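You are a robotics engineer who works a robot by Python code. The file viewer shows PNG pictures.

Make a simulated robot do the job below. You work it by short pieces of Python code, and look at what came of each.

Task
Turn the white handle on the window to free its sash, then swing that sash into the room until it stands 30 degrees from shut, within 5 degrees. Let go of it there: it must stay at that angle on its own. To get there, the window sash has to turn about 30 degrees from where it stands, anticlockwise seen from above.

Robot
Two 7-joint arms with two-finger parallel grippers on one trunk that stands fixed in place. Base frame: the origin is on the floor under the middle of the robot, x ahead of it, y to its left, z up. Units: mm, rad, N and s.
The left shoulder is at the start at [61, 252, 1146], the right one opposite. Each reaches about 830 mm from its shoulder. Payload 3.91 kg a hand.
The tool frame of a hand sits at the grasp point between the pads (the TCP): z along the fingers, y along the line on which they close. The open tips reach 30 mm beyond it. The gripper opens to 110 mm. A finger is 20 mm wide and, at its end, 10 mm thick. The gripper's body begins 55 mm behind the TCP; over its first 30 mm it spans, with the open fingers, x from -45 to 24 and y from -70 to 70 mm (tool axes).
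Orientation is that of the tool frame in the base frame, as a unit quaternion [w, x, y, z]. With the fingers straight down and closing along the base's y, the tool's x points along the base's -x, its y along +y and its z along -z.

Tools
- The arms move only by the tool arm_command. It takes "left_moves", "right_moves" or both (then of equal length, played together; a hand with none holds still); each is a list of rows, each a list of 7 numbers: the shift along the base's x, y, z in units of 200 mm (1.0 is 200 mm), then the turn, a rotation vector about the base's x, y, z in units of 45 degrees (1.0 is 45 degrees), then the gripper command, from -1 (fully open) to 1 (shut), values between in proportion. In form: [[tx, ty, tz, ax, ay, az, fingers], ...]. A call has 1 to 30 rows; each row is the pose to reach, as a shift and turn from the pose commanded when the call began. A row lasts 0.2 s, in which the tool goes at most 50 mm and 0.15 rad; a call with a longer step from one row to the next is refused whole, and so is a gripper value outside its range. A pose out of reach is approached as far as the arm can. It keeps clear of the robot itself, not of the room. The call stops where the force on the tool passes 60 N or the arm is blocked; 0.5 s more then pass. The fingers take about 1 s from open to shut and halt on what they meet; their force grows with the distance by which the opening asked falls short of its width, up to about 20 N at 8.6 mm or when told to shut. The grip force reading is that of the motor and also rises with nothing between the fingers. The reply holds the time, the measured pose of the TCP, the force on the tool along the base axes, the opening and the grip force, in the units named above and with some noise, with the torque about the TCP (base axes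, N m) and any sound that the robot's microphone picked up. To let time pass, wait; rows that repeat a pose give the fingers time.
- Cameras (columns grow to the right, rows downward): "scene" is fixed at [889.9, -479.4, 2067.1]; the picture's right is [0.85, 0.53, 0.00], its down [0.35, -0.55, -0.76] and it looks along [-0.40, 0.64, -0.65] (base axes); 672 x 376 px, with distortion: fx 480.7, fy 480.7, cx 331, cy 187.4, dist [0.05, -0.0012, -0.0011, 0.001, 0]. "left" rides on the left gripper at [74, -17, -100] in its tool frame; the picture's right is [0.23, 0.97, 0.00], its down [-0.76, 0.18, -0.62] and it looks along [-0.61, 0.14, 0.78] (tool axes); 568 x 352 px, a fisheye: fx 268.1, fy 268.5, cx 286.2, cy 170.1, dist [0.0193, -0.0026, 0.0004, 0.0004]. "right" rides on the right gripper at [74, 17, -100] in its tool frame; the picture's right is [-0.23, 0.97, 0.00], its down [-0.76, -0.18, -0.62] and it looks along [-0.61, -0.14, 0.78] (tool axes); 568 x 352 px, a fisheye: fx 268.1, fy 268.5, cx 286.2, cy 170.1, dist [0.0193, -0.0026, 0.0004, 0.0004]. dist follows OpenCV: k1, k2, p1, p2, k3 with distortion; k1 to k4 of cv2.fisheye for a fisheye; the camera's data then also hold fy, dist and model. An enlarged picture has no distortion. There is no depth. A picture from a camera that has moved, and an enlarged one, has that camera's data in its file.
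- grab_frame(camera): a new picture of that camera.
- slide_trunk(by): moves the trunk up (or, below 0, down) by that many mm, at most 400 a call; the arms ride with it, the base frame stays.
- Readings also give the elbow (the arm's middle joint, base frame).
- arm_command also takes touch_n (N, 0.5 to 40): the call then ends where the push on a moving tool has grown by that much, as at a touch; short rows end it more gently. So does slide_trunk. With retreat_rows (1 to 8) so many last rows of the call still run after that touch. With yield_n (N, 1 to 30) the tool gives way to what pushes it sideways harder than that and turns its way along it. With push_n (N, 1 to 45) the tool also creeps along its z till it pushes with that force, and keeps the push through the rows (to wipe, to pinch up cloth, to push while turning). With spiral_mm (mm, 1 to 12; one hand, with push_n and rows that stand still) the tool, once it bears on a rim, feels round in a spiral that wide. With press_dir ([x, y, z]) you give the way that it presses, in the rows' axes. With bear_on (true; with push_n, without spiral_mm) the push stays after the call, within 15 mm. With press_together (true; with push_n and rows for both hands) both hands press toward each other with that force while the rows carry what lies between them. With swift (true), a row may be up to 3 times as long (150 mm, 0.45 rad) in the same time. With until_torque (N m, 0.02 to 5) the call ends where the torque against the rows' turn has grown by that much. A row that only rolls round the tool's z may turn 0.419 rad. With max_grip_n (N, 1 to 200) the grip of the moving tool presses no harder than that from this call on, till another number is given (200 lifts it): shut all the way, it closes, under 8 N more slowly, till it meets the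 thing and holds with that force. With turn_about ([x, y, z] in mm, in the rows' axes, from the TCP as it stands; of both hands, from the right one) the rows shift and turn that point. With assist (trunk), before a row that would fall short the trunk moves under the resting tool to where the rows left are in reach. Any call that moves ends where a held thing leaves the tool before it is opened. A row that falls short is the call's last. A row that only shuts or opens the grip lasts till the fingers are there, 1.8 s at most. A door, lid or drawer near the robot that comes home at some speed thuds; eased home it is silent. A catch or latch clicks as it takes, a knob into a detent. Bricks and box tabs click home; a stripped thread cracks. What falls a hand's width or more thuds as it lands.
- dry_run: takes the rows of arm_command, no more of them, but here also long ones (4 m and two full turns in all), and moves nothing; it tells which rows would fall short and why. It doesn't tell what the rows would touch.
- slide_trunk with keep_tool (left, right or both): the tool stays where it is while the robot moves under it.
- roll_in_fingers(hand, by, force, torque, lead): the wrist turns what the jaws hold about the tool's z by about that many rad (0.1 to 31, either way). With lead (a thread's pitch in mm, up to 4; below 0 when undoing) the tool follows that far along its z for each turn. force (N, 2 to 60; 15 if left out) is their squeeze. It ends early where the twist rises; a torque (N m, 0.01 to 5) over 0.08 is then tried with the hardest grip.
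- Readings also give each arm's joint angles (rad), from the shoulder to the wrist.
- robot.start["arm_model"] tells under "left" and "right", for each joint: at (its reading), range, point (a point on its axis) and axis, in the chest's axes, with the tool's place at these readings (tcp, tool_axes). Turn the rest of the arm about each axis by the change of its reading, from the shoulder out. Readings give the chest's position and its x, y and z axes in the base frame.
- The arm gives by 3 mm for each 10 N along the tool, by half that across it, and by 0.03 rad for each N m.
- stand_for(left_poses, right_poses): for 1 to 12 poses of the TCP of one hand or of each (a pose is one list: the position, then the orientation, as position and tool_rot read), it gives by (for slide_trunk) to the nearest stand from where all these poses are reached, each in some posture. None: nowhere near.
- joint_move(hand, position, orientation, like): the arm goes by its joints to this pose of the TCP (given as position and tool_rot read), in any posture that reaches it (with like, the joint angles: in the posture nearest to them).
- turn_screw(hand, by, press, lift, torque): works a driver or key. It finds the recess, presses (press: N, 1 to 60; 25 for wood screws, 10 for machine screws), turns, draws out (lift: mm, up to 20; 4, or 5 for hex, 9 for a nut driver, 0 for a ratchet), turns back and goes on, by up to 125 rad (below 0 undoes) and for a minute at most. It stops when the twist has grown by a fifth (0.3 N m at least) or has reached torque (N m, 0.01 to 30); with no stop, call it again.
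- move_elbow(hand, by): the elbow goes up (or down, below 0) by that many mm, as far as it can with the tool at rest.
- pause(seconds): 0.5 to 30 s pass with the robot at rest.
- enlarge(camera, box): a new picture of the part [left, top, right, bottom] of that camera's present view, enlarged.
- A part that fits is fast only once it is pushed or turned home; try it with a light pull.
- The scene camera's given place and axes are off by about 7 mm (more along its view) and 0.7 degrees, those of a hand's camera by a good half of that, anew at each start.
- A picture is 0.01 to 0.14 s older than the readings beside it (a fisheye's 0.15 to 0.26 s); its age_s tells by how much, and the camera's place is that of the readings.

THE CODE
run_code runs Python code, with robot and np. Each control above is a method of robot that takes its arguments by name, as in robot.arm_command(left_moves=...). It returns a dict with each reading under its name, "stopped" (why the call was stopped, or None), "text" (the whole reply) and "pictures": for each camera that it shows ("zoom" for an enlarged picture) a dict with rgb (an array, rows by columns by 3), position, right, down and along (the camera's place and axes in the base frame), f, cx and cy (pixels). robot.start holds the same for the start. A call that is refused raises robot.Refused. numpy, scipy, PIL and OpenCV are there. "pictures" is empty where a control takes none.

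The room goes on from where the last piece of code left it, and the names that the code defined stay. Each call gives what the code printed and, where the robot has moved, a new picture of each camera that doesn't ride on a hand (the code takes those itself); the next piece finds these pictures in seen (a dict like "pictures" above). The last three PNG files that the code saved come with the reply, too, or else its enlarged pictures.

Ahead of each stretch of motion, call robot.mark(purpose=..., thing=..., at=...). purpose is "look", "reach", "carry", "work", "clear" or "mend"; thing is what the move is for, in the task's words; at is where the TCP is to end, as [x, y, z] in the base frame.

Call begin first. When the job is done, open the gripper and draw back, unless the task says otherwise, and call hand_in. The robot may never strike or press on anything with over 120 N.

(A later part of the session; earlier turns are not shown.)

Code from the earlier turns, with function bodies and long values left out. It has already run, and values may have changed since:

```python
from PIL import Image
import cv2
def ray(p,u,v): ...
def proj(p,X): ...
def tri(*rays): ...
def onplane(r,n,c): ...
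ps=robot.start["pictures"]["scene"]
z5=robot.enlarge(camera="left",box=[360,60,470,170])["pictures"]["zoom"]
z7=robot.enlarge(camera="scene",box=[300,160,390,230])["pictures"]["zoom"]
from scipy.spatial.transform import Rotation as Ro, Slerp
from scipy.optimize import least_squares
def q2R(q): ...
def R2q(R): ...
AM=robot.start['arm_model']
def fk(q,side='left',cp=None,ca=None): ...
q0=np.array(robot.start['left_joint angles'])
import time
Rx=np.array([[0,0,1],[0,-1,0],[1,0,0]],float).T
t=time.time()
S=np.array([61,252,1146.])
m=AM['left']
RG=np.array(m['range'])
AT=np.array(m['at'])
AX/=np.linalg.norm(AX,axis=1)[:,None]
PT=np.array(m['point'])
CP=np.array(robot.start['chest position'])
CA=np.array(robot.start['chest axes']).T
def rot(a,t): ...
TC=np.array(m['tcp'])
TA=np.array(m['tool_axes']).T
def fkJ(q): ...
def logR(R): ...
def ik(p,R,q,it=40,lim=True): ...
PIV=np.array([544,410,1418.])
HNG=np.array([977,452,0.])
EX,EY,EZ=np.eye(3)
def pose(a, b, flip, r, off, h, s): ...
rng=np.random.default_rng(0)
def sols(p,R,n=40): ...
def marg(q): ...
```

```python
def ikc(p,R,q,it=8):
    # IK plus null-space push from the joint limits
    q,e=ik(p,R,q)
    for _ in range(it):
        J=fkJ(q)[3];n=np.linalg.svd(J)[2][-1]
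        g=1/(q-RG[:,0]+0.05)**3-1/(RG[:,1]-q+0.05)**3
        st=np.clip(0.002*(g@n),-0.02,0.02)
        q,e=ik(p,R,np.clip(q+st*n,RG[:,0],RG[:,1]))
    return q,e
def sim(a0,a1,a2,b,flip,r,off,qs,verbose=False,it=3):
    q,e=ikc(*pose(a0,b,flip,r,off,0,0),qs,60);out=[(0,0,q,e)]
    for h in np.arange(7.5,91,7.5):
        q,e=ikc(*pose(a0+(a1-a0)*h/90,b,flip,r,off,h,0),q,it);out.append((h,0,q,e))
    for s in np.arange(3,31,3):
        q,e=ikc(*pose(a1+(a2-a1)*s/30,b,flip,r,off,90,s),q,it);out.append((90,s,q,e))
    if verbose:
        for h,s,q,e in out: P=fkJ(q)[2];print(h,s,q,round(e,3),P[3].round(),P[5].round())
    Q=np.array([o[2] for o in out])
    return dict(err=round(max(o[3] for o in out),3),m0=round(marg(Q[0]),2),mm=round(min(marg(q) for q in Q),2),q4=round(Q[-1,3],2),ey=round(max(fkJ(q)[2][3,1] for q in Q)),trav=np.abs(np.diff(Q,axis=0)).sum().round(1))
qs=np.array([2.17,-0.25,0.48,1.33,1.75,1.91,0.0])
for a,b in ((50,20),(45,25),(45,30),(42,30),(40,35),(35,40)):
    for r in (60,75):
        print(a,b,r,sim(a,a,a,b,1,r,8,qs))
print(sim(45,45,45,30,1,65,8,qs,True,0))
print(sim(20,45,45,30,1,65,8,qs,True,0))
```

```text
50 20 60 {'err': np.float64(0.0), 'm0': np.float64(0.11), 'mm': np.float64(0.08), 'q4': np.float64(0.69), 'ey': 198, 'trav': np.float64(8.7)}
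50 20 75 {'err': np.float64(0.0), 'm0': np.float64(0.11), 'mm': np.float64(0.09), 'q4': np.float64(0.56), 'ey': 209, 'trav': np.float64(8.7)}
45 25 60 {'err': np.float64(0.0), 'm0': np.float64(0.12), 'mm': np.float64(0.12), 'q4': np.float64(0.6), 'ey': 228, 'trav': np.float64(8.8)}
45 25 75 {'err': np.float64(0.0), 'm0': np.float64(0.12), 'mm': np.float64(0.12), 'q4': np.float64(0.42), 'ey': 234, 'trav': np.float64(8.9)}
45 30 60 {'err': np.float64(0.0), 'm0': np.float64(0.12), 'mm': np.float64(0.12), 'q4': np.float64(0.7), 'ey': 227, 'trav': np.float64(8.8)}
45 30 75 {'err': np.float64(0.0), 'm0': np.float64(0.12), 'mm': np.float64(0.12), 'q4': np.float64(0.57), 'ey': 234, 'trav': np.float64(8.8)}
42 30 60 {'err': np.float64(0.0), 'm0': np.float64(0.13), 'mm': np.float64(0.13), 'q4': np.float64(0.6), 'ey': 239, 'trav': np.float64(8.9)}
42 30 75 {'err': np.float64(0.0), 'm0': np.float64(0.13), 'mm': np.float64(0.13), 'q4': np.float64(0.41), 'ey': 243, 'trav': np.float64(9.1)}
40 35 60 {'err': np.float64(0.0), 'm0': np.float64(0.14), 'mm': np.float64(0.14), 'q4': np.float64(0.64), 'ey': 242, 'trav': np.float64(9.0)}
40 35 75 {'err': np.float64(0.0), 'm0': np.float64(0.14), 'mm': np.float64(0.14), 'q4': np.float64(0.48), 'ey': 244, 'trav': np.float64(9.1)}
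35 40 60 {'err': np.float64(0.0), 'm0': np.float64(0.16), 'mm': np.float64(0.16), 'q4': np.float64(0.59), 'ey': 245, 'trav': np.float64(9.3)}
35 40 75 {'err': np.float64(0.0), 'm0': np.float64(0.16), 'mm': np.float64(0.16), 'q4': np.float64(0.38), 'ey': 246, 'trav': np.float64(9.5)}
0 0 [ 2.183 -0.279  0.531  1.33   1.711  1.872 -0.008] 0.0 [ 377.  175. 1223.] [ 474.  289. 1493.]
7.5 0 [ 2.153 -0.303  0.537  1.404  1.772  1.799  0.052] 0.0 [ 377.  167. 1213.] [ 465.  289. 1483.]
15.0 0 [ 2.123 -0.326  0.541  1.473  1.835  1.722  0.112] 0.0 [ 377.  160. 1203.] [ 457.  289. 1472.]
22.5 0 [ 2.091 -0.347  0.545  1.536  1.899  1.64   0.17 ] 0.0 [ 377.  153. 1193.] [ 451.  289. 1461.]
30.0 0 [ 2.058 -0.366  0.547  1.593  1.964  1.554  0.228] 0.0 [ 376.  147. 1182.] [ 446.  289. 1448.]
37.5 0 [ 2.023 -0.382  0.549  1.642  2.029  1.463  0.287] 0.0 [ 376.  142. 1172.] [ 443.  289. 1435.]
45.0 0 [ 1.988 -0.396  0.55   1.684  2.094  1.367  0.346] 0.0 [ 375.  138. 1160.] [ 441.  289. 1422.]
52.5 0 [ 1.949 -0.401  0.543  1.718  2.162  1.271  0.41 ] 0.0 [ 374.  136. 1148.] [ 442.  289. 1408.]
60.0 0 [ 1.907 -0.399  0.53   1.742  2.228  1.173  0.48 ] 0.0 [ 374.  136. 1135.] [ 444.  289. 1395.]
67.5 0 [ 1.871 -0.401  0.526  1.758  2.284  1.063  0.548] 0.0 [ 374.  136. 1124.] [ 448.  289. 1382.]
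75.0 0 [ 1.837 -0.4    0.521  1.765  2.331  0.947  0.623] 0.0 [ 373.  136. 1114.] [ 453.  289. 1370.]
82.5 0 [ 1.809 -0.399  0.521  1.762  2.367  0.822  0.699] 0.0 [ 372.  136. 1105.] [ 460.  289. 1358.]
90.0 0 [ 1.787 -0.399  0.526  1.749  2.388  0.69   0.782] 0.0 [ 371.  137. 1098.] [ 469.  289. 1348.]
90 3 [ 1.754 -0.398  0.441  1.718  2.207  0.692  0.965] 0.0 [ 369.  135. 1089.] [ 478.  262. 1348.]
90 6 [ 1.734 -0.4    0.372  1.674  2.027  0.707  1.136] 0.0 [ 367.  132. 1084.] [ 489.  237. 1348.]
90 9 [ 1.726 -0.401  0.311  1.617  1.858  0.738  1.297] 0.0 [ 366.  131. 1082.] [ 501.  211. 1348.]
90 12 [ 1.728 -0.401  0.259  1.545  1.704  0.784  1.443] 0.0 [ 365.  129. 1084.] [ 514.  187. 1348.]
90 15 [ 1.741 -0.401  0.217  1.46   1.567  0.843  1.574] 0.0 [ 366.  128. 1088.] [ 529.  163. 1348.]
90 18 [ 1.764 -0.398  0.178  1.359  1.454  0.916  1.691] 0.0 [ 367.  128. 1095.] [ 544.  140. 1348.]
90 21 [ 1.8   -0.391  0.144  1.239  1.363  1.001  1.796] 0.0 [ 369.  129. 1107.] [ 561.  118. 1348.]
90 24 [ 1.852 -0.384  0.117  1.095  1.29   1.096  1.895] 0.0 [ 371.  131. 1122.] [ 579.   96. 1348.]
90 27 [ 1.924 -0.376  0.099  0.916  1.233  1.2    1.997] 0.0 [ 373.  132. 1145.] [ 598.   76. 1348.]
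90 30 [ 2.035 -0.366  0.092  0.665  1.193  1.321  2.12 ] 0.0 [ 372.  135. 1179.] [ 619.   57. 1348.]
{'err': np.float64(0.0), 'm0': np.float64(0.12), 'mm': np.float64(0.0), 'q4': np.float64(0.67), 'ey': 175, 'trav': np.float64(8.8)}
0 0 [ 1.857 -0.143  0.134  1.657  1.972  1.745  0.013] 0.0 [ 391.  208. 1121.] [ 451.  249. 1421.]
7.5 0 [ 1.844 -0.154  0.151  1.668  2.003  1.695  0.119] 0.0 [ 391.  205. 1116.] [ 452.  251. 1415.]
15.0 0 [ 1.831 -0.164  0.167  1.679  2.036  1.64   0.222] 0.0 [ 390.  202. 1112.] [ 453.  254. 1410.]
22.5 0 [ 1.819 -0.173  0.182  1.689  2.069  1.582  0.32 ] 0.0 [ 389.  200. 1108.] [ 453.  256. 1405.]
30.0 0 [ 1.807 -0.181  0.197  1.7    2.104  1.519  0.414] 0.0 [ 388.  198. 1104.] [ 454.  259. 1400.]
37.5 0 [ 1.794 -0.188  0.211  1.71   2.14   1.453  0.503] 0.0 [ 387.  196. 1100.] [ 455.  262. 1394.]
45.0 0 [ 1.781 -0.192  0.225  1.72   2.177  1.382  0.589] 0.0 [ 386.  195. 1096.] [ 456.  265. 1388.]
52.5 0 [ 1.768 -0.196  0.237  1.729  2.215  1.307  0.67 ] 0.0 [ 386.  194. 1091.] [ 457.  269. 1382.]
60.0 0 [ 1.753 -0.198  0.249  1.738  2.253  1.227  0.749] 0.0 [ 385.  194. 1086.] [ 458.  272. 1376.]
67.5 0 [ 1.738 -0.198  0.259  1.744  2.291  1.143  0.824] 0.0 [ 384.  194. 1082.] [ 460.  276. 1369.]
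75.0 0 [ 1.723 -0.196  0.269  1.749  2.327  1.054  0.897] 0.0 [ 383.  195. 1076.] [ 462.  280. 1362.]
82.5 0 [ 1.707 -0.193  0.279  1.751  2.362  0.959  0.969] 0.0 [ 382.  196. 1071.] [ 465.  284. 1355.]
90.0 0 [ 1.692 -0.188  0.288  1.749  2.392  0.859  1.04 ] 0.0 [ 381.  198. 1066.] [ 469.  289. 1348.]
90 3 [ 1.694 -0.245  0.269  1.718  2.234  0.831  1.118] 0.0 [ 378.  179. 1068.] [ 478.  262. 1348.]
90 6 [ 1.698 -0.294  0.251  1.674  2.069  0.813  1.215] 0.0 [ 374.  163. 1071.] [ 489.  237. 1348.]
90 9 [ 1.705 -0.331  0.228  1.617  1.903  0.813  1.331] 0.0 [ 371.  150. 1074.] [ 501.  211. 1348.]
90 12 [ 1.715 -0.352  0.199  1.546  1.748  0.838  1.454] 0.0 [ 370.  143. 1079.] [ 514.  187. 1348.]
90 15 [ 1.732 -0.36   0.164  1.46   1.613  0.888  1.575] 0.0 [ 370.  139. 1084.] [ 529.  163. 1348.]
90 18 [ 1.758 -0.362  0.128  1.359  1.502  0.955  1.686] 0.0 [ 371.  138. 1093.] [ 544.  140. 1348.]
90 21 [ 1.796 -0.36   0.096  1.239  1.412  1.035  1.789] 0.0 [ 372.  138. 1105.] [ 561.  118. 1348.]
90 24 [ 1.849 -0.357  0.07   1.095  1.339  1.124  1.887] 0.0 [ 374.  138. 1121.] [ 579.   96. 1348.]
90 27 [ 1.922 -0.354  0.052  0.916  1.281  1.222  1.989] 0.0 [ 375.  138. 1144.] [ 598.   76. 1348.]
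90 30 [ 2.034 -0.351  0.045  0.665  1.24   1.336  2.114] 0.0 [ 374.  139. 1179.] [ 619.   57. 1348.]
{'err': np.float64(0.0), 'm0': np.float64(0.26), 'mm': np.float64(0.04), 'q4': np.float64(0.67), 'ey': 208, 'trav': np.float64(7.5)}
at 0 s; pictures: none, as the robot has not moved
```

```python
A_,B_,R_,OFF=44,30,68,6
def handpts(gap):
    g=gap/2
    pts=[[x,s*y,z] for s in(-1,1) for x in(-10,10) for y,z in((g,30),(g+10,30),(g+16,0),(g+20,-55))]
    pts+=[[x,y,z] for x in(-45,24) for y in(-70,70) for z in(-55,-110)]
    pts+=[[74+dx,-17+dy,-100+dz] for dx in(-22,22) for dy in(-22,22) for dz in(-30,10)]
    return np.array(pts,float)
nb=np.cos(np.radians(B_))*EY+np.sin(np.radians(B_))*EX
for apre,back in ((36,80),(40,80),(44,70)):
    pp,Rp=pose(apre,B_,1,R_,OFF,0,0);pp=pp-back*nb
    qp,e=ikc(pp,Rp,qs,80);print(apre,pp,qp,e,marg(qp))
pp,Rp=pose(36,B_,1,R_,OFF,0,0);pp=pp-80*nb
qp,e=ikc(pp,Rp,qs,80)
for t in np.linspace(0,1,13):
    p,T,P,_=fkJ(q0+(qp-q0)*t);H=p+handpts(110)@T.T
    print(round(t,2),p.round(),T[:,2].round(2),'elbow',P[3].round(),'wrist',P[5].round(),'maxy',H[H[:,1].argmax()].round())
```

```text
36 [ 501.573  336.514 1353.527] [ 1.998 -0.364  0.242  1.613  1.707  1.954 -0.064] 1.5219838561471838e-08 0.037488910008928844
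40 [ 501.702  336.737 1353.857] [ 2.047 -0.384  0.308  1.567  1.673  1.974 -0.064] 1.604118833278089e-08 0.017905905837493463
44 [ 506.842  345.64  1354.168] [ 2.101 -0.379  0.386  1.503  1.658  1.985 -0.055] 1.6674563370707187e-08 0.02177729803827022
0.0 [ 474.  252. 1327.] [-0.  0. -1.] elbow [ 253.  408. 1370.] wrist [ 474.  252. 1517.] maxy [ 484.  327. 1382.]
0.08 [ 432.  165. 1333.] [-0.15 -0.14 -0.98] elbow [ 274.  384. 1367.] wrist [ 461.  192. 1519.] maxy [ 431.  252. 1434.]
0.17 [ 375.  101. 1347.] [-0.35 -0.21 -0.91] elbow [ 293.  360. 1360.] wrist [ 442.  141. 1520.] maxy [ 400.  196. 1436.]
0.25 [ 311.   66. 1369.] [-0.57 -0.19 -0.8 ] elbow [ 311.  335. 1351.] wrist [ 419.  102. 1521.] maxy [ 366.  159. 1445.]
0.33 [ 251.   59. 1400.] [-0.75 -0.08 -0.65] elbow [ 328.  311. 1338.] wrist [ 395.   74. 1524.] maxy [ 336.  141. 1461.]
0.42 [ 208.   80. 1435.] [-0.87  0.11 -0.49] elbow [ 342.  288. 1322.] wrist [ 372.   59. 1528.] maxy [ 227.  147. 1416.]
0.5 [ 188.  123. 1469.] [-0.88  0.34 -0.34] elbow [ 355.  265. 1305.] wrist [ 355.   57. 1533.] maxy [ 190.  190. 1443.]
0.58 [ 196.  177. 1495.] [-0.78  0.59 -0.22] elbow [ 365.  243. 1285.] wrist [ 344.   66. 1537.] maxy [ 214.  244. 1473.]
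0.67 [ 231.  235. 1506.] [-0.59  0.79 -0.17] elbow [ 372.  222. 1264.] wrist [ 343.   84. 1539.] maxy [ 267.  295. 1486.]
0.75 [ 288.  286. 1498.] [-0.33  0.92 -0.2 ] elbow [ 377.  201. 1241.] wrist [ 351.  110. 1535.] maxy [ 340.  332. 1478.]
0.83 [ 359.  322. 1468.] [-0.05  0.96 -0.29] elbow [ 379.  180. 1217.] wrist [ 369.  140. 1523.] maxy [ 298.  356. 1488.]
0.92 [ 433.  339. 1419.] [ 0.21  0.88 -0.43] elbow [ 379.  160. 1192.] wrist [ 394.  172. 1500.] maxy [ 382.  389. 1426.]
1.0 [ 502.  337. 1354.] [ 0.4   0.7  -0.59] elbow [ 375.  140. 1167.] wrist [ 425.  203. 1465.] maxy [ 460.  395. 1344.]
at 0 s; pictures: none, as the robot has not moved
```

```python
from scipy.optimize import minimize
p_now,R_now,_,_=fkJ(q0)
def cart_sim(q,poses,n=12,it=0,verbose=False):
    p0,R0,_,_=fkJ(q);out=[]
    for p1,R1 in poses:
        rv=logR(R1@R0.T)
        for t in np.linspace(0,1,n+1)[1:]:
            q,e=ikc(p0+(p1-p0)*t,Ro.from_rotvec(rv*t).as_matrix()@R0,q,it);P=fkJ(q)[2];out.append((q,e,P[3]))
            if verbose: print(round(t,2),q,round(e,3),P[3].round(),P[5].round())
        p0,R0=p1,R1
    return out
def cost(q1,pg,Rg,det=False):
    ts=np.linspace(0,1,9);F=[fkJ(q0+(q1-q0)*t) for t in ts]
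    L=sum(np.linalg.norm(F[i+1][0]-F[i][0]) for i in range(8));W=sum(np.linalg.norm(F[i+1][2][5]-F[i][2][5]) for i in range(8))
    A=sum(np.linalg.norm(logR(F[i+1][1]@F[i][1].T)) for i in range(8))
    L2=np.linalg.norm(pg-F[-1][0]);A2=np.linalg.norm(logR(Rg@F[-1][1].T))
    hy=max((f[0]+handpts(110)@f[1].T)[:,1].max() for f in F)
    el=F[-1][2];sh=el[1];u=(el[5]-sh)/np.linalg.norm(el[5]-sh);v=el[3]-sh;v-=u*(v@u);lft=np.cross(EZ,u);lft/=np.linalg.norm(lft);dn=np.cross(lft,u)
    sw=np.degrees(np.arctan2(v@lft,v@dn))
    if det: return dict(L=L,W=W,A=A,L2=L2,A2=A2,hy=hy,sw=sw,p=F[-1][0],z=F[-1][1][:,2])
    return L+L2+100*(A+A2)+0.3*max(0,hy-385)**2+0.5*max(0,abs(sw)-15)**2
res={}
for flip,qi in ((1,[1.7,0,0,1.7,2,1.7,0.1]),(-1,[1.7,0.2,-0.2,1.8,2.2,1.7,-2.88]),(-1,[1.65,0.09,-0.12,1.84,-1,-1.64,0.16]),(1,[1.65,0.09,-0.12,1.84,-1,-1.64,-2.9])):
    pg,Rg=pose(36,B_,flip,R_,OFF,0,0);pg=pg-50*nb
    r=minimize(cost,np.array(qi,float),args=(pg,Rg),bounds=[(a+0.05,b-0.05) for a,b in RG],method='L-BFGS-B',options=dict(maxiter=60))
    print(flip,r.x,round(r.fun),cost(r.x,pg,Rg,True));res[(flip,qi[5]>0)]=r.x
    o=cart_sim(r.x,[(pg,Rg),pose(A_,B_,flip,R_,OFF,0,0)]);print('   ->',o[-1],max(x[1] for x in o),max(x[2][1] for x in o))
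for flip in (1,-1):
    pg,Rg=pose(36,B_,flip,R_,OFF,0,0);pg=pg-50*nb
    print('direct',flip);cart_sim(q0,[(pg,Rg)],8,0,True)
```

```text
1 [ 1.999  0.646 -0.239  1.646 -1.723  1.957 -0.975] 663 {'L': np.float64(161.844605410455), 'W': np.float64(221.57231903966), 'A': np.float64(1.6239714342981488), 'L2': np.float64(74.0804911830762), 'A2': np.float64(2.5239234247135496), 'hy': np.float64(386.96101212443307), 'sw': np.float64(19.746692289981254), 'p': array([ 502.807,  289.732, 1355.527]), 'z': array([ 0.604, -0.539, -0.586])}
   -> (array([ 2.92 ,  0.688, -1.919,  1.358, -1.82 ,  1.938,  1.38 ]), np.float64(9.981649608364264e-08), array([ 240.368,  441.429, 1354.358])) 9.786917987956756e-05 487.212918307519
-1 [ 2.033  0.575 -0.284  1.584 -1.691  1.957 -2.015] 536 {'L': np.float64(156.0599014977345), 'W': np.float64(202.91204666461604), 'A': np.float64(1.052089950077137), 'L2': np.float64(107.0869058131768), 'A2': np.float64(1.4409465525500587), 'hy': np.float64(387.26269451842836), 'sw': np.float64(21.60151215435162), 'p': array([ 510.184,  255.651, 1356.865]), 'z': array([ 0.526, -0.589, -0.613])}
   -> (array([ 2.918,  0.688, -1.915,  1.357, -1.822,  1.939, -1.762]), np.float64(9.98389196413571e-08), array([ 240.696,  441.528, 1353.986])) 3.21473068799596e-05 469.1002276473367
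-1 [ 2.033  0.575 -0.284  1.584 -1.691  1.957 -2.015] 536 {'L': np.float64(156.05962359324576), 'W': np.float64(202.9114672074699), 'A': np.float64(1.0520891650571982), 'L2': np.float64(107.08599840393725), 'A2': np.float64(1.4409367959426014), 'hy': np.float64(387.2630858243286), 'sw': np.float64(21.601770906496245), 'p': array([ 510.185,  255.652, 1356.865]), 'z': array([ 0.526, -0.589, -0.613])}
   -> (array([ 2.918,  0.688, -1.915,  1.357, -1.822,  1.939, -1.762]), np.float64(9.983891935811667e-08), array([ 240.696,  441.528, 1353.986])) 3.214734946999131e-05 469.1002494184048
1 [ 2.044  0.589 -0.295  1.477 -1.535  1.957 -2.952] 623 {'L': np.float64(148.2697278271165), 'W': np.float64(196.6625275044803), 'A': np.float64(1.2775282265251318), 'L2': np.float64(104.17563695637904), 'A2': np.float64(2.220226888550557), 'hy': np.float64(386.88196918172343), 'sw': np.float64(21.201544802323415), 'p': array([ 507.106,  258.766, 1355.304]), 'z': array([ 0.389, -0.684, -0.617])}
   -> (array([ 2.967,  0.602, -2.332,  2.513, -1.917,  1.946, -3.002]), np.float64(1.2377588482588764), array([ 245.756,  422.34 , 1365.811])) 1.2377588482588764 475.9506346972751
direct 1
0.12 [ 2.967  0.507 -2.032  1.203 -0.92   2.007 -2.78 ] 0.055 [ 250.  390. 1384.] [ 491.  241. 1508.]
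0.25 [ 2.967  0.498 -2.058  1.26  -1.008  2.007 -3.002] 0.126 [ 251.  388. 1385.] [ 492.  226. 1491.]
0.38 [ 2.967  0.554 -1.996  1.477 -1.102  2.007 -3.002] 0.28 [ 245.  404. 1379.] [ 461.  200. 1464.]
0.5 [ 2.967  0.577 -1.97   1.672 -1.177  2.007 -3.002] 0.459 [ 243.  410. 1377.] [ 430.  171. 1432.]
0.62 [ 2.967  0.575 -1.972  1.858 -1.253  2.007 -3.002] 0.638 [ 243.  410. 1377.] [ 399.  144. 1391.]
0.75 [ 2.967  0.549 -2.004  2.046 -1.343  2.007 -3.002] 0.812 [ 246.  402. 1380.] [ 366.  121. 1341.]
0.88 [ 2.967  0.347 -2.092  2.134 -1.381  2.007 -3.002] 0.986 [ 262.  340. 1398.] [ 344.   68. 1278.]
1.0 [ 2.967  0.261 -2.204  2.344 -1.521  2.007 -3.002] 1.12 [ 267.  314. 1401.] [ 303.   77. 1207.]
direct -1
0.12 [ 2.962  0.596 -1.897  1.296 -1.011  1.961 -2.349] 0.0 [ 241.  415. 1375.] [ 460.  253. 1519.]
0.25 [ 2.966  0.624 -1.869  1.351 -1.139  1.949 -2.236] 0.0 [ 236.  423. 1373.] [ 448.  252. 1518.]
0.38 [ 2.967  0.647 -1.847  1.404 -1.266  1.947 -2.125] 0.0 [ 234.  429. 1370.] [ 438.  249. 1515.]
0.5 [ 2.967  0.663 -1.838  1.453 -1.391  1.949 -2.016] 0.0 [ 232.  434. 1368.] [ 432.  245. 1508.]
0.62 [ 2.967  0.673 -1.843  1.496 -1.511  1.956 -1.91 ] 0.0 [ 231.  437. 1366.] [ 428.  241. 1500.]
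0.75 [ 2.967  0.677 -1.861  1.53  -1.628  1.967 -1.805] 0.0 [ 230.  438. 1365.] [ 428.  236. 1490.]
0.88 [ 2.967  0.675 -1.891  1.555 -1.74   1.981 -1.701] 0.0 [ 231.  438. 1365.] [ 432.  232. 1478.]
1.0 [ 2.967  0.667 -1.934  1.567 -1.845  1.997 -1.598] 0.0 [ 233.  436. 1365.] [ 440.  229. 1465.]
at 0 s; pictures: none, as the robot has not moved
```

```python
# where is the box on the gripper's -x side?
for n,uv,x in (("box near bottom",(417+11.3,125-3.5),475.6+45),("box far bottom",(452+11.3,84-3.5),475.6+45),("rail corner",(320+11.3,168-3.5),475.6+24)):
    print(n,onplane(ray(z7,*uv),[1,0,0],x)-[475.6,251.1,1329])
A_,B_,R_,OFF=39,35,66,8
nb=np.cos(np.radians(B_))*EY+np.sin(np.radians(B_))*EX
qs2=np.array([2.198,-0.299,0.564,1.328,-1.463,-1.85,-0.011])
print(sim(A_,A_,A_,B_,-1,R_,OFF,qs2))
pg,Rg=pose(20,B_,-1,R_,OFF,0,0);pg=pg-65*nb
def dev(q1):
    F=np.array([fkJ(q0+(q1-q0)*t)[0] for t in np.linspace(0,1,21)]);a,b=F[0],F[-1]
    tt=np.clip((F-a)@(b-a)/((b-a)@(b-a)),0,1)
    return np.linalg.norm(F-a-np.outer(tt,b-a),axis=1).max(),min(a[2],b[2])-F[:,2].min()
for q6max in (-0.5,-0.9,-1.3):
    bnd=[(a+0.05,b-0.05) for a,b in RG];bnd[5]=(-1.95,q6max)
    r=minimize(cost,np.array([1.4,0.2,-0.3,2,-1,-1.3,0]),args=(pg,Rg),bounds=bnd,method='L-BFGS-B',options=dict(maxiter=80))
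    print(q6max,r.x,round(r.fun),{k:np.round(v,2) for k,v in cost(r.x,pg,Rg,True).items()},dev(r.x));res[q6max]=r.x
    o=cart_sim(r.x,[(pg,Rg),pose(A_,B_,-1,R_,OFF,0,0)]);print('   ->',o[11],o[-1],max(x[1] for x in o),max(x[2][1] for x in o))
for a in (-10,0,10,20):
    p1,R1=pose(a,B_,-1,R_,OFF,0,0);p1=p1-85*nb
    q1,e=ikc(p1,R1,qs2,100);print(a,q1,e,{k:np.round(v,2) for k,v in cost(q1,pg,Rg,True).items()},dev(q1))
```

```text
box near bottom [ 45.    -15.145  59.877]
box far bottom [45.    14.166 61.027]
rail corner [ 24.    -56.46   57.544]
{'err': np.float64(0.0), 'm0': np.float64(0.14), 'mm': np.float64(0.14), 'q4': np.float64(0.54), 'ey': 247, 'trav': np.float64(9.1)}
-0.5 [ 1.238  0.391 -0.115  1.767 -2.812 -0.5   -0.054] 1316 {'L': np.float64(623.49), 'W': np.float64(428.38), 'A': np.float64(3.38), 'L2': np.float64(60.23), 'A2': np.float64(2.79), 'hy': np.float64(386.19), 'sw': np.float64(20.45), 'p': array([ 531.4 ,  298.07, 1360.05]), 'z': array([ 0.13, -0.17,  0.98])} (np.float64(271.13668432387675), np.float64(49.82934533623188))
   -> (array([ 1.852, -0.401,  0.206,  1.829, -1.346, -1.68 , -0.159]), np.float64(8.848810852530291e-07), array([ 370.276,  127.653, 1122.202])) (array([ 2.097, -0.269,  0.441,  1.466, -1.316, -1.841, -0.103]), np.float64(3.0497589522939384e-07), array([ 382.3  ,  175.893, 1196.951])) 7.87078920194895e-05 329.11447505479003
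-0.9 [ 1.247  0.327 -0.234  2.06  -1.321 -0.9    0.057] 1426 {'L': np.float64(824.68), 'W': np.float64(407.08), 'A': np.float64(4.34), 'L2': np.float64(0.0), 'A2': np.float64(1.36), 'hy': np.float64(385.79), 'sw': np.float64(22.91), 'p': array([ 502.41,  350.6 , 1354.74]), 'z': array([0.34, 0.52, 0.78])} (np.float64(307.2781774308607), np.float64(60.374705175073814))
   -> (array([ 1.836, -0.309,  0.121,  1.829, -1.272, -1.777, -0.133]), np.float64(1.0429503416544832e-05), array([ 379.139,  154.236, 1115.854])) (array([ 2.07 , -0.205,  0.353,  1.466, -1.232, -1.911, -0.08 ]), np.float64(2.9768362151431196e-07), array([ 387.202,  194.22 , 1189.331])) 2.7193351147650828e-05 329.27371674422506
-1.3 [ 1.403  0.244 -0.318  2.05  -1.188 -1.3   -0.298] 1516 {'L': np.float64(904.97), 'W': np.float64(372.71), 'A': np.float64(4.6), 'L2': np.float64(0.0), 'A2': np.float64(1.12), 'hy': np.float64(385.25), 'sw': np.float64(23.84), 'p': array([ 502.41,  350.6 , 1354.74]), 'z': array([0.4 , 0.75, 0.53])} (np.float64(332.8374718604647), np.float64(42.99874562120044))
   -> (array([ 1.828, -0.216,  0.04 ,  1.829, -1.193, -1.871, -0.099]), np.float64(2.940364775154345e-06), array([ 385.962,  181.76 , 1112.195])) (array([ 2.048, -0.139,  0.266,  1.466, -1.142, -1.981, -0.05 ]), np.float64(2.930899852217844e-07), array([ 390.808,  213.651, 1183.15 ])) 3.4892343247363693e-06 306.3053260153312
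-10 [ 1.539  0.01  -0.239  2.096 -1.072 -1.599  0.079] 2.9748405220519646e-05 {'L': np.float64(1057.83), 'W': np.float64(393.58), 'A': np.float64(5.24), 'L2': np.float64(20.77), 'A2': np.float64(0.52), 'hy': np.float64(396.83), 'sw': np.float64(13.95), 'p': array([ 490.73,  333.92, 1350.61]), 'z': array([0.56, 0.81, 0.17])} (np.float64(390.3468817789806), np.float64(27.94362295994597))
0 [ 1.627 -0.096 -0.166  2.033 -1.117 -1.705 -0.008] 2.2664708906045115e-05 {'L': np.float64(1128.27), 'W': np.float64(401.37), 'A': np.float64(5.4), 'L2': np.float64(20.66), 'A2': np.float64(0.35), 'hy': np.float64(395.68), 'sw': np.float64(7.88), 'p': array([ 490.66,  333.82, 1352.  ]), 'z': array([ 0.57,  0.82, -0.  ])} (np.float64(414.68711234592826), np.float64(17.36048466472994))
10 [ 1.722 -0.19  -0.078  1.953 -1.18  -1.796 -0.075] 4.560054265602071e-05 {'L': np.float64(1195.32), 'W': np.float64(411.83), 'A': np.float64(5.57), 'L2': np.float64(20.4), 'A2': np.float64(0.17), 'hy': np.float64(396.82), 'sw': np.float64(1.29), 'p': array([ 490.73,  333.92, 1353.38]), 'z': array([ 0.56,  0.81, -0.17])} (np.float64(437.95740523945886), np.float64(9.19356757588048))
20 [ 1.825 -0.265  0.025  1.857 -1.251 -1.88  -0.122] 1.191847737128672e-08 {'L': np.float64(1256.98), 'W': np.float64(423.59), 'A': np.float64(5.74), 'L2': np.float64(20.0), 'A2': np.float64(0.0), 'hy': np.float64(397.39), 'sw': np.float64(-5.62), 'p': array([ 490.93,  334.21, 1354.74]), 'z': array([ 0.54,  0.77, -0.34])} (np.float64(459.60407016776304), np.float64(3.1980949074161344))
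at 0 s; pictures: none, as the robot has not moved
```

```python
print('elbow px',proj(ps,robot.start['left_elbow']))
z9=robot.enlarge(camera="scene",box=[230,70,380,190])["pictures"]["zoom"]
im=z9['rgb'].copy()
for P in fkJ(q0)[2]:
    u=proj(z9,P);u=u+np.array([-11.3,3.5])*z9['f']/z7['f'];cv2.circle(im,(int(u[0]),int(u[1])),3,(255,0,0),-1)
E=np.array(robot.start['left_elbow']);u=proj(z9,E)+np.array([-11.3,3.5])*z9['f']/z7['f'];rr=50*z9['f']/((E-z9['position'])@z9['along'])
cv2.circle(im,(int(u[0]),int(u[1])),int(rr),(255,255,0),1)
Image.fromarray(im).resize((1344,756),Image.LANCZOS).save('elb.png')
print('glass corner of the fixed pane',onplane(ray(z5,335,196),[1,0,0],476.7),onplane(ray(z5,335,196),[0,0,1],1038.5))
# swivel band of the present branch
def band(p,R,qseed):
    global RG
    keep=RG.copy();RG=np.array([[-9,9]]*7,float)
    q,e=ik(p,R,qseed,60);out=[]
    if e<1e-3:
        for sg in (1,-1):
            qq=q.copy();prev=None
            for i in range(40):
                out.append(qq.copy());n=np.linalg.svd(fkJ(qq)[3])[2][-1]
                n=n*np.sign(n[2])*sg if prev is None else n*np.sign(n@prev)
                prev=n;qq,e=ik(p,R,qq+0.06*n,5)
                if qq[2]<-2.7 or qq[2]>-0.6: break
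    RG=keep
    ok=[(marg(q),fkJ(q)[2][3,1],q) for q in out if marg(q)>=0]
    if not ok: return None
    b=max(ok,key=lambda o:o[0]);return b[0],min(o[1] for o in ok),max(o[1] for o in ok),b[2]
qseed=np.array([2.9,0.5,-2.1,1.4,-1.7,1.9,-1.5])
for h,s in ((0,0),(45,0),(90,0),(90,15),(90,30)):
    print('h',h,'s',s)
    for a in (0,10,20,30,40):
        row=''
        for b in (0,10,20,30,40):
            qsd=qseed.copy();qsd[6]+=np.radians(h)
            o=band(*pose(a,b,-1,66,8,h,s),qsd);row+=('   %4.2f %3.0f-%3.0f'%o[:3]) if o else '        -      '
        print('  a',a,row)
```

```text
elbow px [306.351 117.309]
glass corner of the fixed pane [ 476.7    507.37  1032.747] [ 475.56   503.406 1038.5  ]
h 0 s 0
  a 0         -              -              -         0.06 459-473   0.15 489-502
  a 10         -              -         0.00 426-426   0.05 458-468   0.14 484-495
  a 20         -              -         0.02 426-426   0.06 454-462   0.12 480-487
  a 30         -              -         0.01 422-425   0.06 448-455   0.11 472-478
  a 40         -              -         0.02 417-419   0.06 441-447   0.10 462-468
h 45 s 0
  a 0    0.03 314-322   0.06 337-356   0.06 360-397   0.09 390-422   0.01 421-421
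  a 10    0.08 325-357   0.08 358-393   0.10 392-432   0.11 422-449   0.03 449-457
  a 20    0.08 357-386   0.10 389-419   0.13 417-448   0.15 446-470   0.08 471-488
  a 30    0.11 387-411   0.13 413-436   0.18 439-458   0.23 463-480   0.18 486-500
  a 40    0.14 411-428   0.18 435-448   0.22 451-468   0.29 469-486   0.30 486-504
h 90 s 0
  a 0    0.11 285-317   0.09 299-330   0.06 313-342   0.03 332-347        -      
  a 10    0.13 313-364   0.12 325-374   0.12 337-377   0.09 355-373        -      
  a 20    0.15 359-399   0.15 365-406   0.11 367-408   0.06 379-399        -      
  a 30    0.20 403-429   0.15 410-437   0.08 413-435   0.00 421-421        -      
  a 40    0.22 437-456   0.14 444-464   0.07 452-465        -              -      
h 90 s 15
  a 0         -              -              -              -              -      
  a 10         -              -         0.07 217-232        -              -      
  a 20    0.13 214-237   0.10 230-265   0.09 247-282   0.06 264-293        -      
  a 30    0.16 243-295   0.15 255-308   0.14 267-318   0.13 282-325   0.09 303-327
  a 40    0.17 281-336   0.16 286-345   0.16 292-353   0.14 299-355   0.09 320-356
h 90 s 30
  a 0         -              -              -              -              -      
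  a 10         -              -              -              -              -      
  a 20         -              -              -              -              -      
  a 30         -              -              -              -              -      
  a 40         -              -              -         0.23 168-179   0.17 196-216
at 0 s; pictures: elb.png
```

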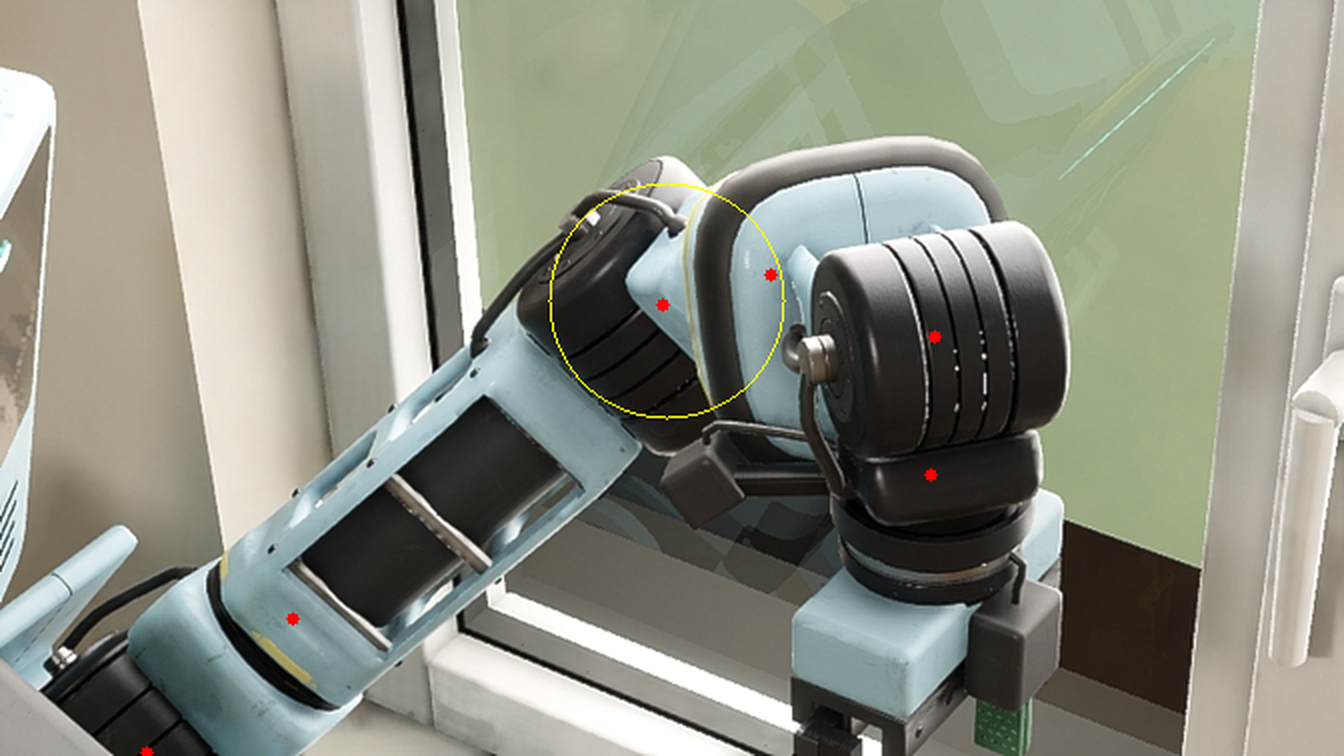

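```python
f=lambda v:np.r_[proj(ps,[v[0],-v[2],v[1]])-[305/2,310/2],proj(ps,[v[0],v[2],v[1]])-[398/2,160/2]]
print('head top',least_squares(f,[200,1500,130]).x)
A_,B_,R_,OFF=39,36,65,8
nb=np.cos(np.radians(B_))*EY+np.sin(np.radians(B_))*EX
ppre,Rpre=pose(22,B_,-1,R_,OFF,0,0);ppre=ppre-80*nb
qpre,e=ikc(ppre,Rpre,qs2,100);print(ppre,qpre,e)
def seg(qa,qb,n=9):
    F=[fkJ(qa+(qb-qa)*t) for t in np.linspace(0,1,n)];X=np.array([f[0] for f in F]);a,b=X[0],X[-1]
    tt=np.clip((X-a)@(b-a)/((b-a)@(b-a)),0,1)
    H=np.vstack([f[0]+handpts(110)@f[1].T for f in F]);E=np.array([f[2][3] for f in F]);W=np.array([f[2][5] for f in F])
    return dict(L=np.linalg.norm(np.diff(X,axis=0),axis=1).sum(),A=sum(np.linalg.norm(logR(F[i+1][1]@F[i][1].T)) for i in range(n-1)),
      dev=np.linalg.norm(X-a-np.outer(tt,b-a),axis=1).max(),sink=min(a[2],b[2])-X[:,2].min(),hy=H[:,1].max(),hymin=H[:,1].min(),ey=E[:,1].max(),
      sill=np.hypot(np.maximum(360-E[:,1],0),np.maximum(E[:,2]-988,0)).min(),J=np.abs(qb-qa).sum(),wx=W[:,0].min())
def c2(q1):
    c=0
    for s in (seg(q0,q1),seg(q1,qpre)):
        c+=s['L']+120*s['A']+15*s['J']+0.5*(max(0,s['dev']-150)**2+max(0,s['sink']-25)**2+max(0,s['hy']-404)**2+max(0,s['ey']-410)**2+max(0,110-s['sill'])**2+max(0,-90-s['hymin'])**2)
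    return c
best=None
for t in (0.4,0.6):
    r=minimize(c2,q0+(qpre-q0)*t,bounds=[(a+0.05,b-0.05) for a,b in RG],method='L-BFGS-B',options=dict(maxiter=80))
    print(r.x,r.fun)
    if best is None or r.fun<best.fun: best=r
qmid=best.x
for qa,qb in ((q0,qmid),(qmid,qpre)):
    print({k:round(float(v),1) for k,v in seg(qa,qb).items()})
    for t in np.linspace(0,1,6):
        p,T,P,_=fkJ(qa+(qb-qa)*t);print(round(t,2),p.round(),T[:,2].round(2),T[:,0].round(2),'elbow',P[3].round(),'wrist',P[5].round())
```

```text
head top [ 265.884 1596.204   81.185]
[ 492.617  339.278 1355.997] [ 1.851 -0.274  0.064  1.84  -1.246 -1.887 -0.143] 1.2345518739530709e-08
[ 2.008  0.549 -0.64   1.025 -0.28   1.242 -1.329] 1676.6355815722895
[ 2.008  0.549 -0.641  1.025 -0.281  1.242 -1.329] 1676.6355758154589
{'L': 296.8, 'A': 2.3, 'dev': 113.9, 'sink': 4.3, 'hy': 374.3, 'hymin': 60.0, 'ey': 410.2, 'sill': 177.5, 'J': 4.9, 'wx': 474.3}
0.0 [ 474.  252. 1327.] [-0.  0. -1.] [-1. -0.  0.] elbow [ 253.  408. 1370.] wrist [ 474.  252. 1517.]
0.2 [ 489.  183. 1325.] [-0.04 -0.35 -0.94] [-1.   -0.05  0.06] elbow [ 286.  406. 1338.] wrist [ 496.  250. 1502.]
0.4 [ 495.  135. 1344.] [-0.13 -0.67 -0.73] [-0.96 -0.08  0.25] elbow [ 314.  405. 1301.] wrist [ 520.  263. 1483.]
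0.6 [ 504.  121. 1381.] [-0.22 -0.9  -0.39] [-0.86 -0.02  0.52] elbow [ 335.  405. 1259.] wrist [ 545.  291. 1455.]
0.8 [ 525.  147. 1420.] [-0.24 -0.97  0.03] [-0.64  0.18  0.75] elbow [ 349.  407. 1214.] wrist [ 571.  331. 1415.]
1.0 [ 560.  214. 1445.] [-0.17 -0.88  0.45] [-0.34  0.48  0.81] elbow [ 355.  410. 1165.] wrist [ 592.  381. 1360.]
{'L': 517.1, 'A': 3.3, 'dev': 150.2, 'sink': 0.0, 'hy': 407.0, 'hymin': 117.1, 'ey': 410.2, 'sill': 166.4, 'J': 7.8, 'wx': 389.1}
0.0 [ 560.  214. 1445.] [-0.17 -0.88  0.45] [-0.34  0.48  0.81] elbow [ 355.  410. 1165.] wrist [ 592.  381. 1360.]
0.2 [ 593.  162. 1523.] [ 0.13 -0.7   0.7 ] [-0.2   0.67  0.71] elbow [ 376.  363. 1158.] wrist [ 568.  295. 1389.]
0.4 [ 595.  182. 1582.] [ 0.36 -0.28  0.89] [-0.13  0.93  0.35] elbow [ 389.  314. 1148.] wrist [ 526.  235. 1413.]
0.6 [ 574.  256. 1583.] [0.51 0.29 0.81] [-0.12  0.96 -0.27] elbow [ 395.  264. 1139.] wrist [ 478.  201. 1429.]
0.8 [ 539.  332. 1499.] [0.57 0.75 0.34] [-0.15  0.5  -0.85] elbow [ 392.  213. 1129.] wrist [ 430.  190. 1435.]
1.0 [ 493.  339. 1356.] [ 0.54  0.75 -0.37] [-0.22 -0.3  -0.93] elbow [ 382.  164. 1120.] wrist [ 389.  197. 1427.]
at 0 s; pictures: none, as the robot has not moved
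```

```python
CP0,CA0=CP.copy(),CA.copy()
def table(stages,As=(0,10,20,30,40),Bs=(0,10,20,30,40),r=66):
    for h,s in stages:
        print('h',h,'s',s,'b=',Bs)
        for a in As:
            row=''
            for b in Bs:
                qsd=qseed.copy();qsd[6]+=np.radians(h)
                o=band(*pose(a,b,-1,r,8,h,s),qsd);row+=('   %4.2f %3.0f-%3.0f'%o[:3]) if o else '        -      '
            print('  a',a,row)
for cp,pit in (([25,0,1204],18),([-12,0,1254],6)):
    CP=np.array(cp,float);CA=rot(EY,np.radians(pit));print('====',cp,pit)
    table(((0,0),(45,0),(90,0)),Bs=(0,10,20,30))
    table(((90,30),),As=(35,40,45),Bs=(25,30,35,40,45))
CP,CA=CP0.copy(),CA0.copy()
def rows(poses,grips,p0,R0):
    if np.isscalar(grips): grips=[grips]*len(poses)
    return [[float(v) for v in np.r_[(p-p0)/200,logR(R@R0.T)/(np.pi/4),g]] for (p,R),g in zip(poses,grips)]
P0=np.array(robot.start['left_position']);R0=q2R(robot.start['left_tool_rot'])
for a,b in ((15,15),(20,20),(20,10),(30,15)):
    L=[pose(a,b,-1,66,8,0,0),pose(a,b,-1,66,8,45,0),pose(a,b,-1,66,8,90,0),pose(30,22,-1,66,8,90,15),pose(41,34,-1,66,8,90,30)]
    print(a,b,robot.dry_run(left_moves=rows(L,-1,P0,R0))['text'])
```

```text
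==== [25, 0, 1204] 18
h 0 s 0 b= (0, 10, 20, 30)
  a 0         -         0.03 363-375   0.10 389-424   0.14 412-474
  a 10    0.01 342-342   0.08 360-387   0.12 386-432   0.15 421-473
  a 20    0.05 340-355   0.12 358-396   0.13 383-434   0.16 427-470
  a 30    0.07 344-362   0.13 362-401   0.14 386-437   0.17 427-466
  a 40    0.09 344-372   0.14 360-407   0.15 388-435   0.17 425-461
h 45 s 0 b= (0, 10, 20, 30)
  a 0    0.03 316-324   0.05 337-351   0.06 358-387   0.08 386-419
  a 10    0.10 328-361   0.13 349-392   0.14 370-429   0.18 393-445
  a 20    0.17 342-394   0.21 362-424   0.22 383-451   0.25 407-470
  a 30    0.22 357-421   0.23 376-443   0.27 397-464   0.30 421-484
  a 40    0.25 379-439   0.28 403-457   0.32 428-475   0.37 450-493
h 90 s 0 b= (0, 10, 20, 30)
  a 0    0.09 290-318   0.06 302-325   0.03 314-329        -      
  a 10    0.15 318-367   0.12 327-377   0.09 337-377   0.06 353-371
  a 20    0.22 343-405   0.20 351-409   0.17 361-405   0.05 377-392
  a 30    0.27 369-436   0.25 377-437   0.15 392-432   0.04 402-413
  a 40    0.28 396-463   0.21 404-466   0.14 420-458   0.02 430-436
h 90 s 30 b= (25, 30, 35, 40, 45)
  a 35         -              -              -              -              -      
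  a 40         -         0.21 164-172   0.19 181-195   0.16 192-209        -      
  a 45    0.25 176-196   0.23 187-209   0.21 194-222   0.18 204-231   0.15 215-238
==== [-12, 0, 1254] 6
h 0 s 0 b= (0, 10, 20, 30)
  a 0         -         0.05 354-370   0.10 380-422   0.18 402-471
  a 10    0.04 328-343   0.10 352-386   0.17 378-429   0.23 400-470
  a 20    0.08 333-355   0.15 351-395   0.21 377-436   0.28 398-467
  a 30    0.12 334-366   0.19 357-403   0.24 376-437   0.32 401-463
  a 40    0.15 340-375   0.21 358-408   0.27 380-436   0.34 398-459
h 45 s 0 b= (0, 10, 20, 30)
  a 0    0.07 302-320   0.08 320-349   0.08 347-384   0.10 369-398
  a 10    0.14 318-358   0.15 333-389   0.17 360-416   0.16 382-427
  a 20    0.22 333-390   0.23 353-418   0.25 374-439   0.23 396-454
  a 30    0.29 350-414   0.32 369-435   0.35 389-456   0.30 411-475
  a 40    0.38 373-433   0.40 386-451   0.44 405-469   0.40 426-487
h 90 s 0 b= (0, 10, 20, 30)
  a 0    0.15 272-302   0.12 283-314   0.08 294-319        -      
  a 10    0.19 304-353   0.16 312-356   0.12 326-355        -      
  a 20    0.25 330-391   0.22 343-392   0.16 351-385   0.04 361-375
  a 30    0.33 362-424   0.25 369-423   0.12 377-414   0.02 392-392
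  a 40    0.32 389-454   0.20 396-451   0.10 404-434        -      
h 90 s 30 b= (25, 30, 35, 40, 45)
  a 35         -              -              -              -              -      
  a 40         -              -              -              -              -      
  a 45         -              -         0.15 153-154        -              -      
15 15 left hand would fall short: row 1 (row 1: joint 1, 6 at its end (1 is at the shoulder); short by 13.0 mm and 0.157 rad; another posture of the arm reaches the last pose; with assist the robot looks for a place from which the rows are in reach)
20 20 every row is in reach
20 10 left hand would fall short: row 1 (row 1: joint 1, 6 at its end (1 is at the shoulder); short by 55.0 mm and 0.611 rad; another posture of the arm reaches the last pose; with assist the robot looks for a place from which the rows are in reach)
30 15 every row is in reach
at 0 s; pictures: scene
```

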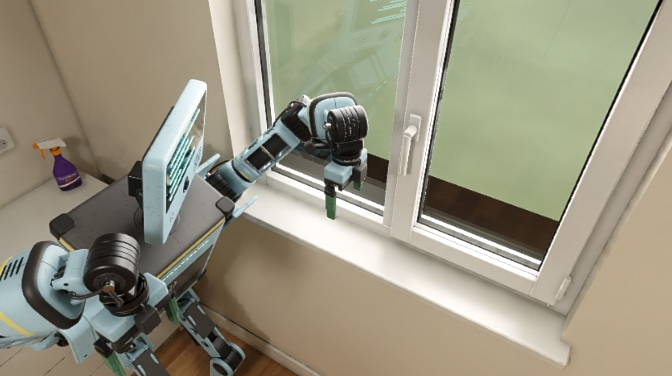

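```python
robot.mark(purpose="reach",thing="white handle on the window",at=[542,403,1355])
r=robot.slide_trunk(by=50)
print(r['text'])
def upd(r):
    global CP,CA,P0,R0,QN,LAST
    LAST=r;CP=np.array(r['chest position']);CA=np.array(r['chest axes']).T
    P0=np.array(r['left_position']);R0=q2R(r['left_tool_rot']);QN=np.array(r['left_joint angles'])
upd(r)
print(fkJ(QN)[0],fkJ(QN)[2][1])
```

```text
time_s: 1.2
left_position: [475.2, 251.8, 1376.2]
left_tool_rot: [-0.001, 0.001, 1.0, 0.0]
left_contact_force: [-0.6, -0.2, 0.9]
left_torque: [-0.01, -0.03, 0.03]
left_finger_gap: 109.8
left_grip_force: 0.0
left_joint angles: [2.754, 0.548, -1.848, 1.182, -0.962, 2.007, -2.473]
left_elbow: [247.6, 400.2, 1421.1]
right_position: [369.9, -253.3, 1373.2]
right_tool_rot: [0.0, 0.0, 1.0, 0.0]
right_contact_force: [-0.7, -0.4, -0.3]
right_torque: [0.02, 0.02, 0.0]
right_finger_gap: 110.2
right_grip_force: 0.0
right_joint angles: [0.12, 2.548, 0.768, 1.613, 2.56, -1.763, 0.656]
right_elbow: [124.9, -422.5, 1482.0]
trunk travel left (down, up): [-459.0, 55.0]
chest position: [25.6, -0.1, 1208.9]
chest axes: [[0.9442, 0.0, -0.3294], [0.0, 1.0, 0.0], [0.3294, 0.0, 0.9442]]
[ 476.507  251.775 1376.48 ] [  44.484  251.9   1202.312]
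at 1 s; pictures: scene
```

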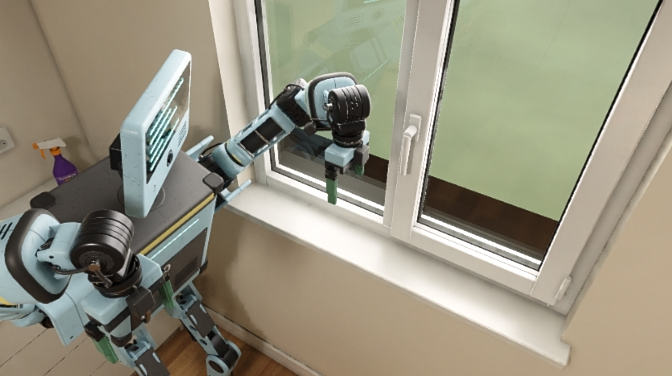

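```python
pl1=robot.grab_frame(camera="left")["pictures"]["left"]
zr1=robot.enlarge(camera="right",box=[480,150,568,270])["pictures"]["zoom"]
def nvec(b): return np.cos(np.radians(b))*EY+np.sin(np.radians(b))*EX
R_,OFF=66,8
ppre,Rpre=pose(26,17,-1,R_,OFF,0,0);ppre=ppre-62*nvec(12)+[0,0,12]
def interp(pa,Ra,pb,Rb,ts):
    rv=logR(Rb@Ra.T);return [(pa+(pb-pa)*t,Ro.from_rotvec(rv*t).as_matrix()@Ra) for t in ts]
print(ppre,np.linalg.norm(logR(Rpre@R0.T)))
way=interp(P0,R0,ppre,Rpre,np.linspace(0,1,9)[1:])+interp(ppre,Rpre,*pose(20,12,-1,R_,OFF,0,0),[0.5,1])
work=[pose(20,12,-1,R_,OFF,h,0) for h in (15,30,45,60,75,90)]+[pose(20+22*s/30,12+21*s/30,-1,R_,OFF,90,s) for s in (5,10,15,20,25,30)]
q=QN.copy()
for p,R in way+work:
    q,e=ik(p,R,q);o=band(p,R,q);H=p+handpts(110)@R.T
    print(p.round(),q.round(2),round(e,3),'elbow y',fkJ(q)[2][3,1].round(),None if o is None else np.round(o[:3],2),H[H[:,1].argmax()].round())
print(robot.dry_run(left_moves=rows(way+work,-1,P0,R0))['text'])
```

```text
[ 529.007  342.479 1367.507] 1.6439436730546824
[ 482.  263. 1375.] [ 2.8   0.57 -1.9   1.27 -1.06  1.94 -2.35] 0.0 elbow y 407.0 [  0.1  390.42 411.37] [ 482.  335. 1382.]
[ 489.  274. 1374.] [ 2.85  0.58 -1.95  1.35 -1.17  1.89 -2.21] 0.0 elbow y 411.0 [  0.12 397.78 417.43] [ 485.  345. 1357.]
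[ 495.  286. 1373.] [ 2.88  0.58 -2.    1.42 -1.27  1.85 -2.07] 0.0 elbow y 410.0 [  0.11 402.37 420.16] [ 484.  356. 1361.]
[ 502.  297. 1372.] [ 2.91  0.56 -2.06  1.47 -1.38  1.83 -1.92] 0.0 elbow y 407.0 [  0.11 401.19 420.46] [ 482.  366. 1364.]
[ 509.  308. 1371.] [ 2.93  0.54 -2.12  1.52 -1.48  1.82 -1.76] 0.0 elbow y 401.0 [  0.11 397.44 417.12] [ 479.  374. 1366.]
[ 516.  320. 1370.] [ 2.93  0.5  -2.18  1.54 -1.58  1.84 -1.61] 0.0 elbow y 391.0 [  0.09 387.58 409.05] [ 478.  381. 1367.]
[ 522.  331. 1369.] [ 2.92  0.46 -2.25  1.54 -1.67  1.86 -1.45] 0.0 elbow y 380.0 [  0.09 370.6  397.38] [ 476.  387. 1366.]
[ 529.  342. 1368.] [ 2.9   0.42 -2.31  1.52 -1.74  1.9  -1.3 ] 0.0 elbow y 366.0 [  0.08 350.78 382.55] [ 476.  391. 1363.]
[ 536.  373. 1361.] [ 2.88  0.44 -2.37  1.51 -1.81  1.89 -1.3 ] 0.0 elbow y 375.0 [  0.09 353.16 392.07] [ 481.  419. 1359.]
[ 542.  403. 1355.] [ 2.87  0.46 -2.43  1.5  -1.87  1.87 -1.3 ] 0.0 elbow y 383.0 [  0.11 366.27 404.19] [ 485.  447. 1354.]
[ 559.  403. 1356.] [ 2.85  0.47 -2.43  1.51 -1.97  1.82 -1.06] 0.0 elbow y 385.0 [  0.14 368.86 416.56] [ 504.  447. 1341.]
[ 574.  403. 1362.] [ 2.83  0.47 -2.42  1.52 -2.07  1.78 -0.82] 0.0 elbow y 386.0 [  0.17 369.4  424.68] [ 525.  447. 1333.]
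[ 588.  403. 1372.] [ 2.81  0.47 -2.42  1.51 -2.18  1.76 -0.59] 0.0 elbow y 384.0 [  0.2  368.2  430.43] [ 548.  447. 1331.]
[ 598.  403. 1385.] [ 2.78  0.46 -2.42  1.48 -2.29  1.75 -0.36] 0.0 elbow y 382.0 [  0.21 365.69 430.61] [ 570.  447. 1335.]
[ 605.  403. 1400.] [ 2.76  0.45 -2.42  1.45 -2.4   1.77 -0.14] 0.0 elbow y 378.0 [  0.2  356.6  421.23] [ 591.  447. 1345.]
[ 607.  403. 1416.] [ 2.73  0.43 -2.41  1.4  -2.5   1.81  0.07] 0.0 elbow y 373.0 [  0.19 352.9  409.87] [ 608.  447. 1359.]
[ 612.  371. 1416.] [ 2.7   0.35 -2.42  1.36 -2.49  1.85  0.05] 0.0 elbow y 347.0 [  0.15 326.75 383.01] [ 611.  419. 1362.]
[ 620.  340. 1416.] [ 2.66  0.26 -2.43  1.29 -2.49  1.88  0.  ] 0.0 elbow y 319.0 [  0.13 304.32 355.39] [ 616.  390. 1364.]
[ 631.  309. 1415.] [ 2.62  0.17 -2.44  1.19 -2.48  1.89 -0.06] 0.0 elbow y 289.0 [  0.12 275.2  325.01] [ 624.  363. 1367.]
[ 644.  280. 1415.] [ 2.56  0.08 -2.45  1.06 -2.48  1.88 -0.15] 0.0 elbow y 258.0 [  0.12 245.19 289.03] [ 633.  335. 1370.]
[ 660.  252. 1415.] [ 2.49 -0.02 -2.47  0.89 -2.48  1.84 -0.27] 0.0 elbow y 225.0 [  0.15 217.91 251.52] [ 645.  309. 1373.]
[ 678.  225. 1415.] [ 2.38 -0.14 -2.5   0.61 -2.48  1.76 -0.42] 0.0 elbow y 187.0 [  0.21 184.36 203.79] [ 659.  283. 1376.]
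every row is in reach
at 1 s; pictures: scene, 160_zoom.png
```

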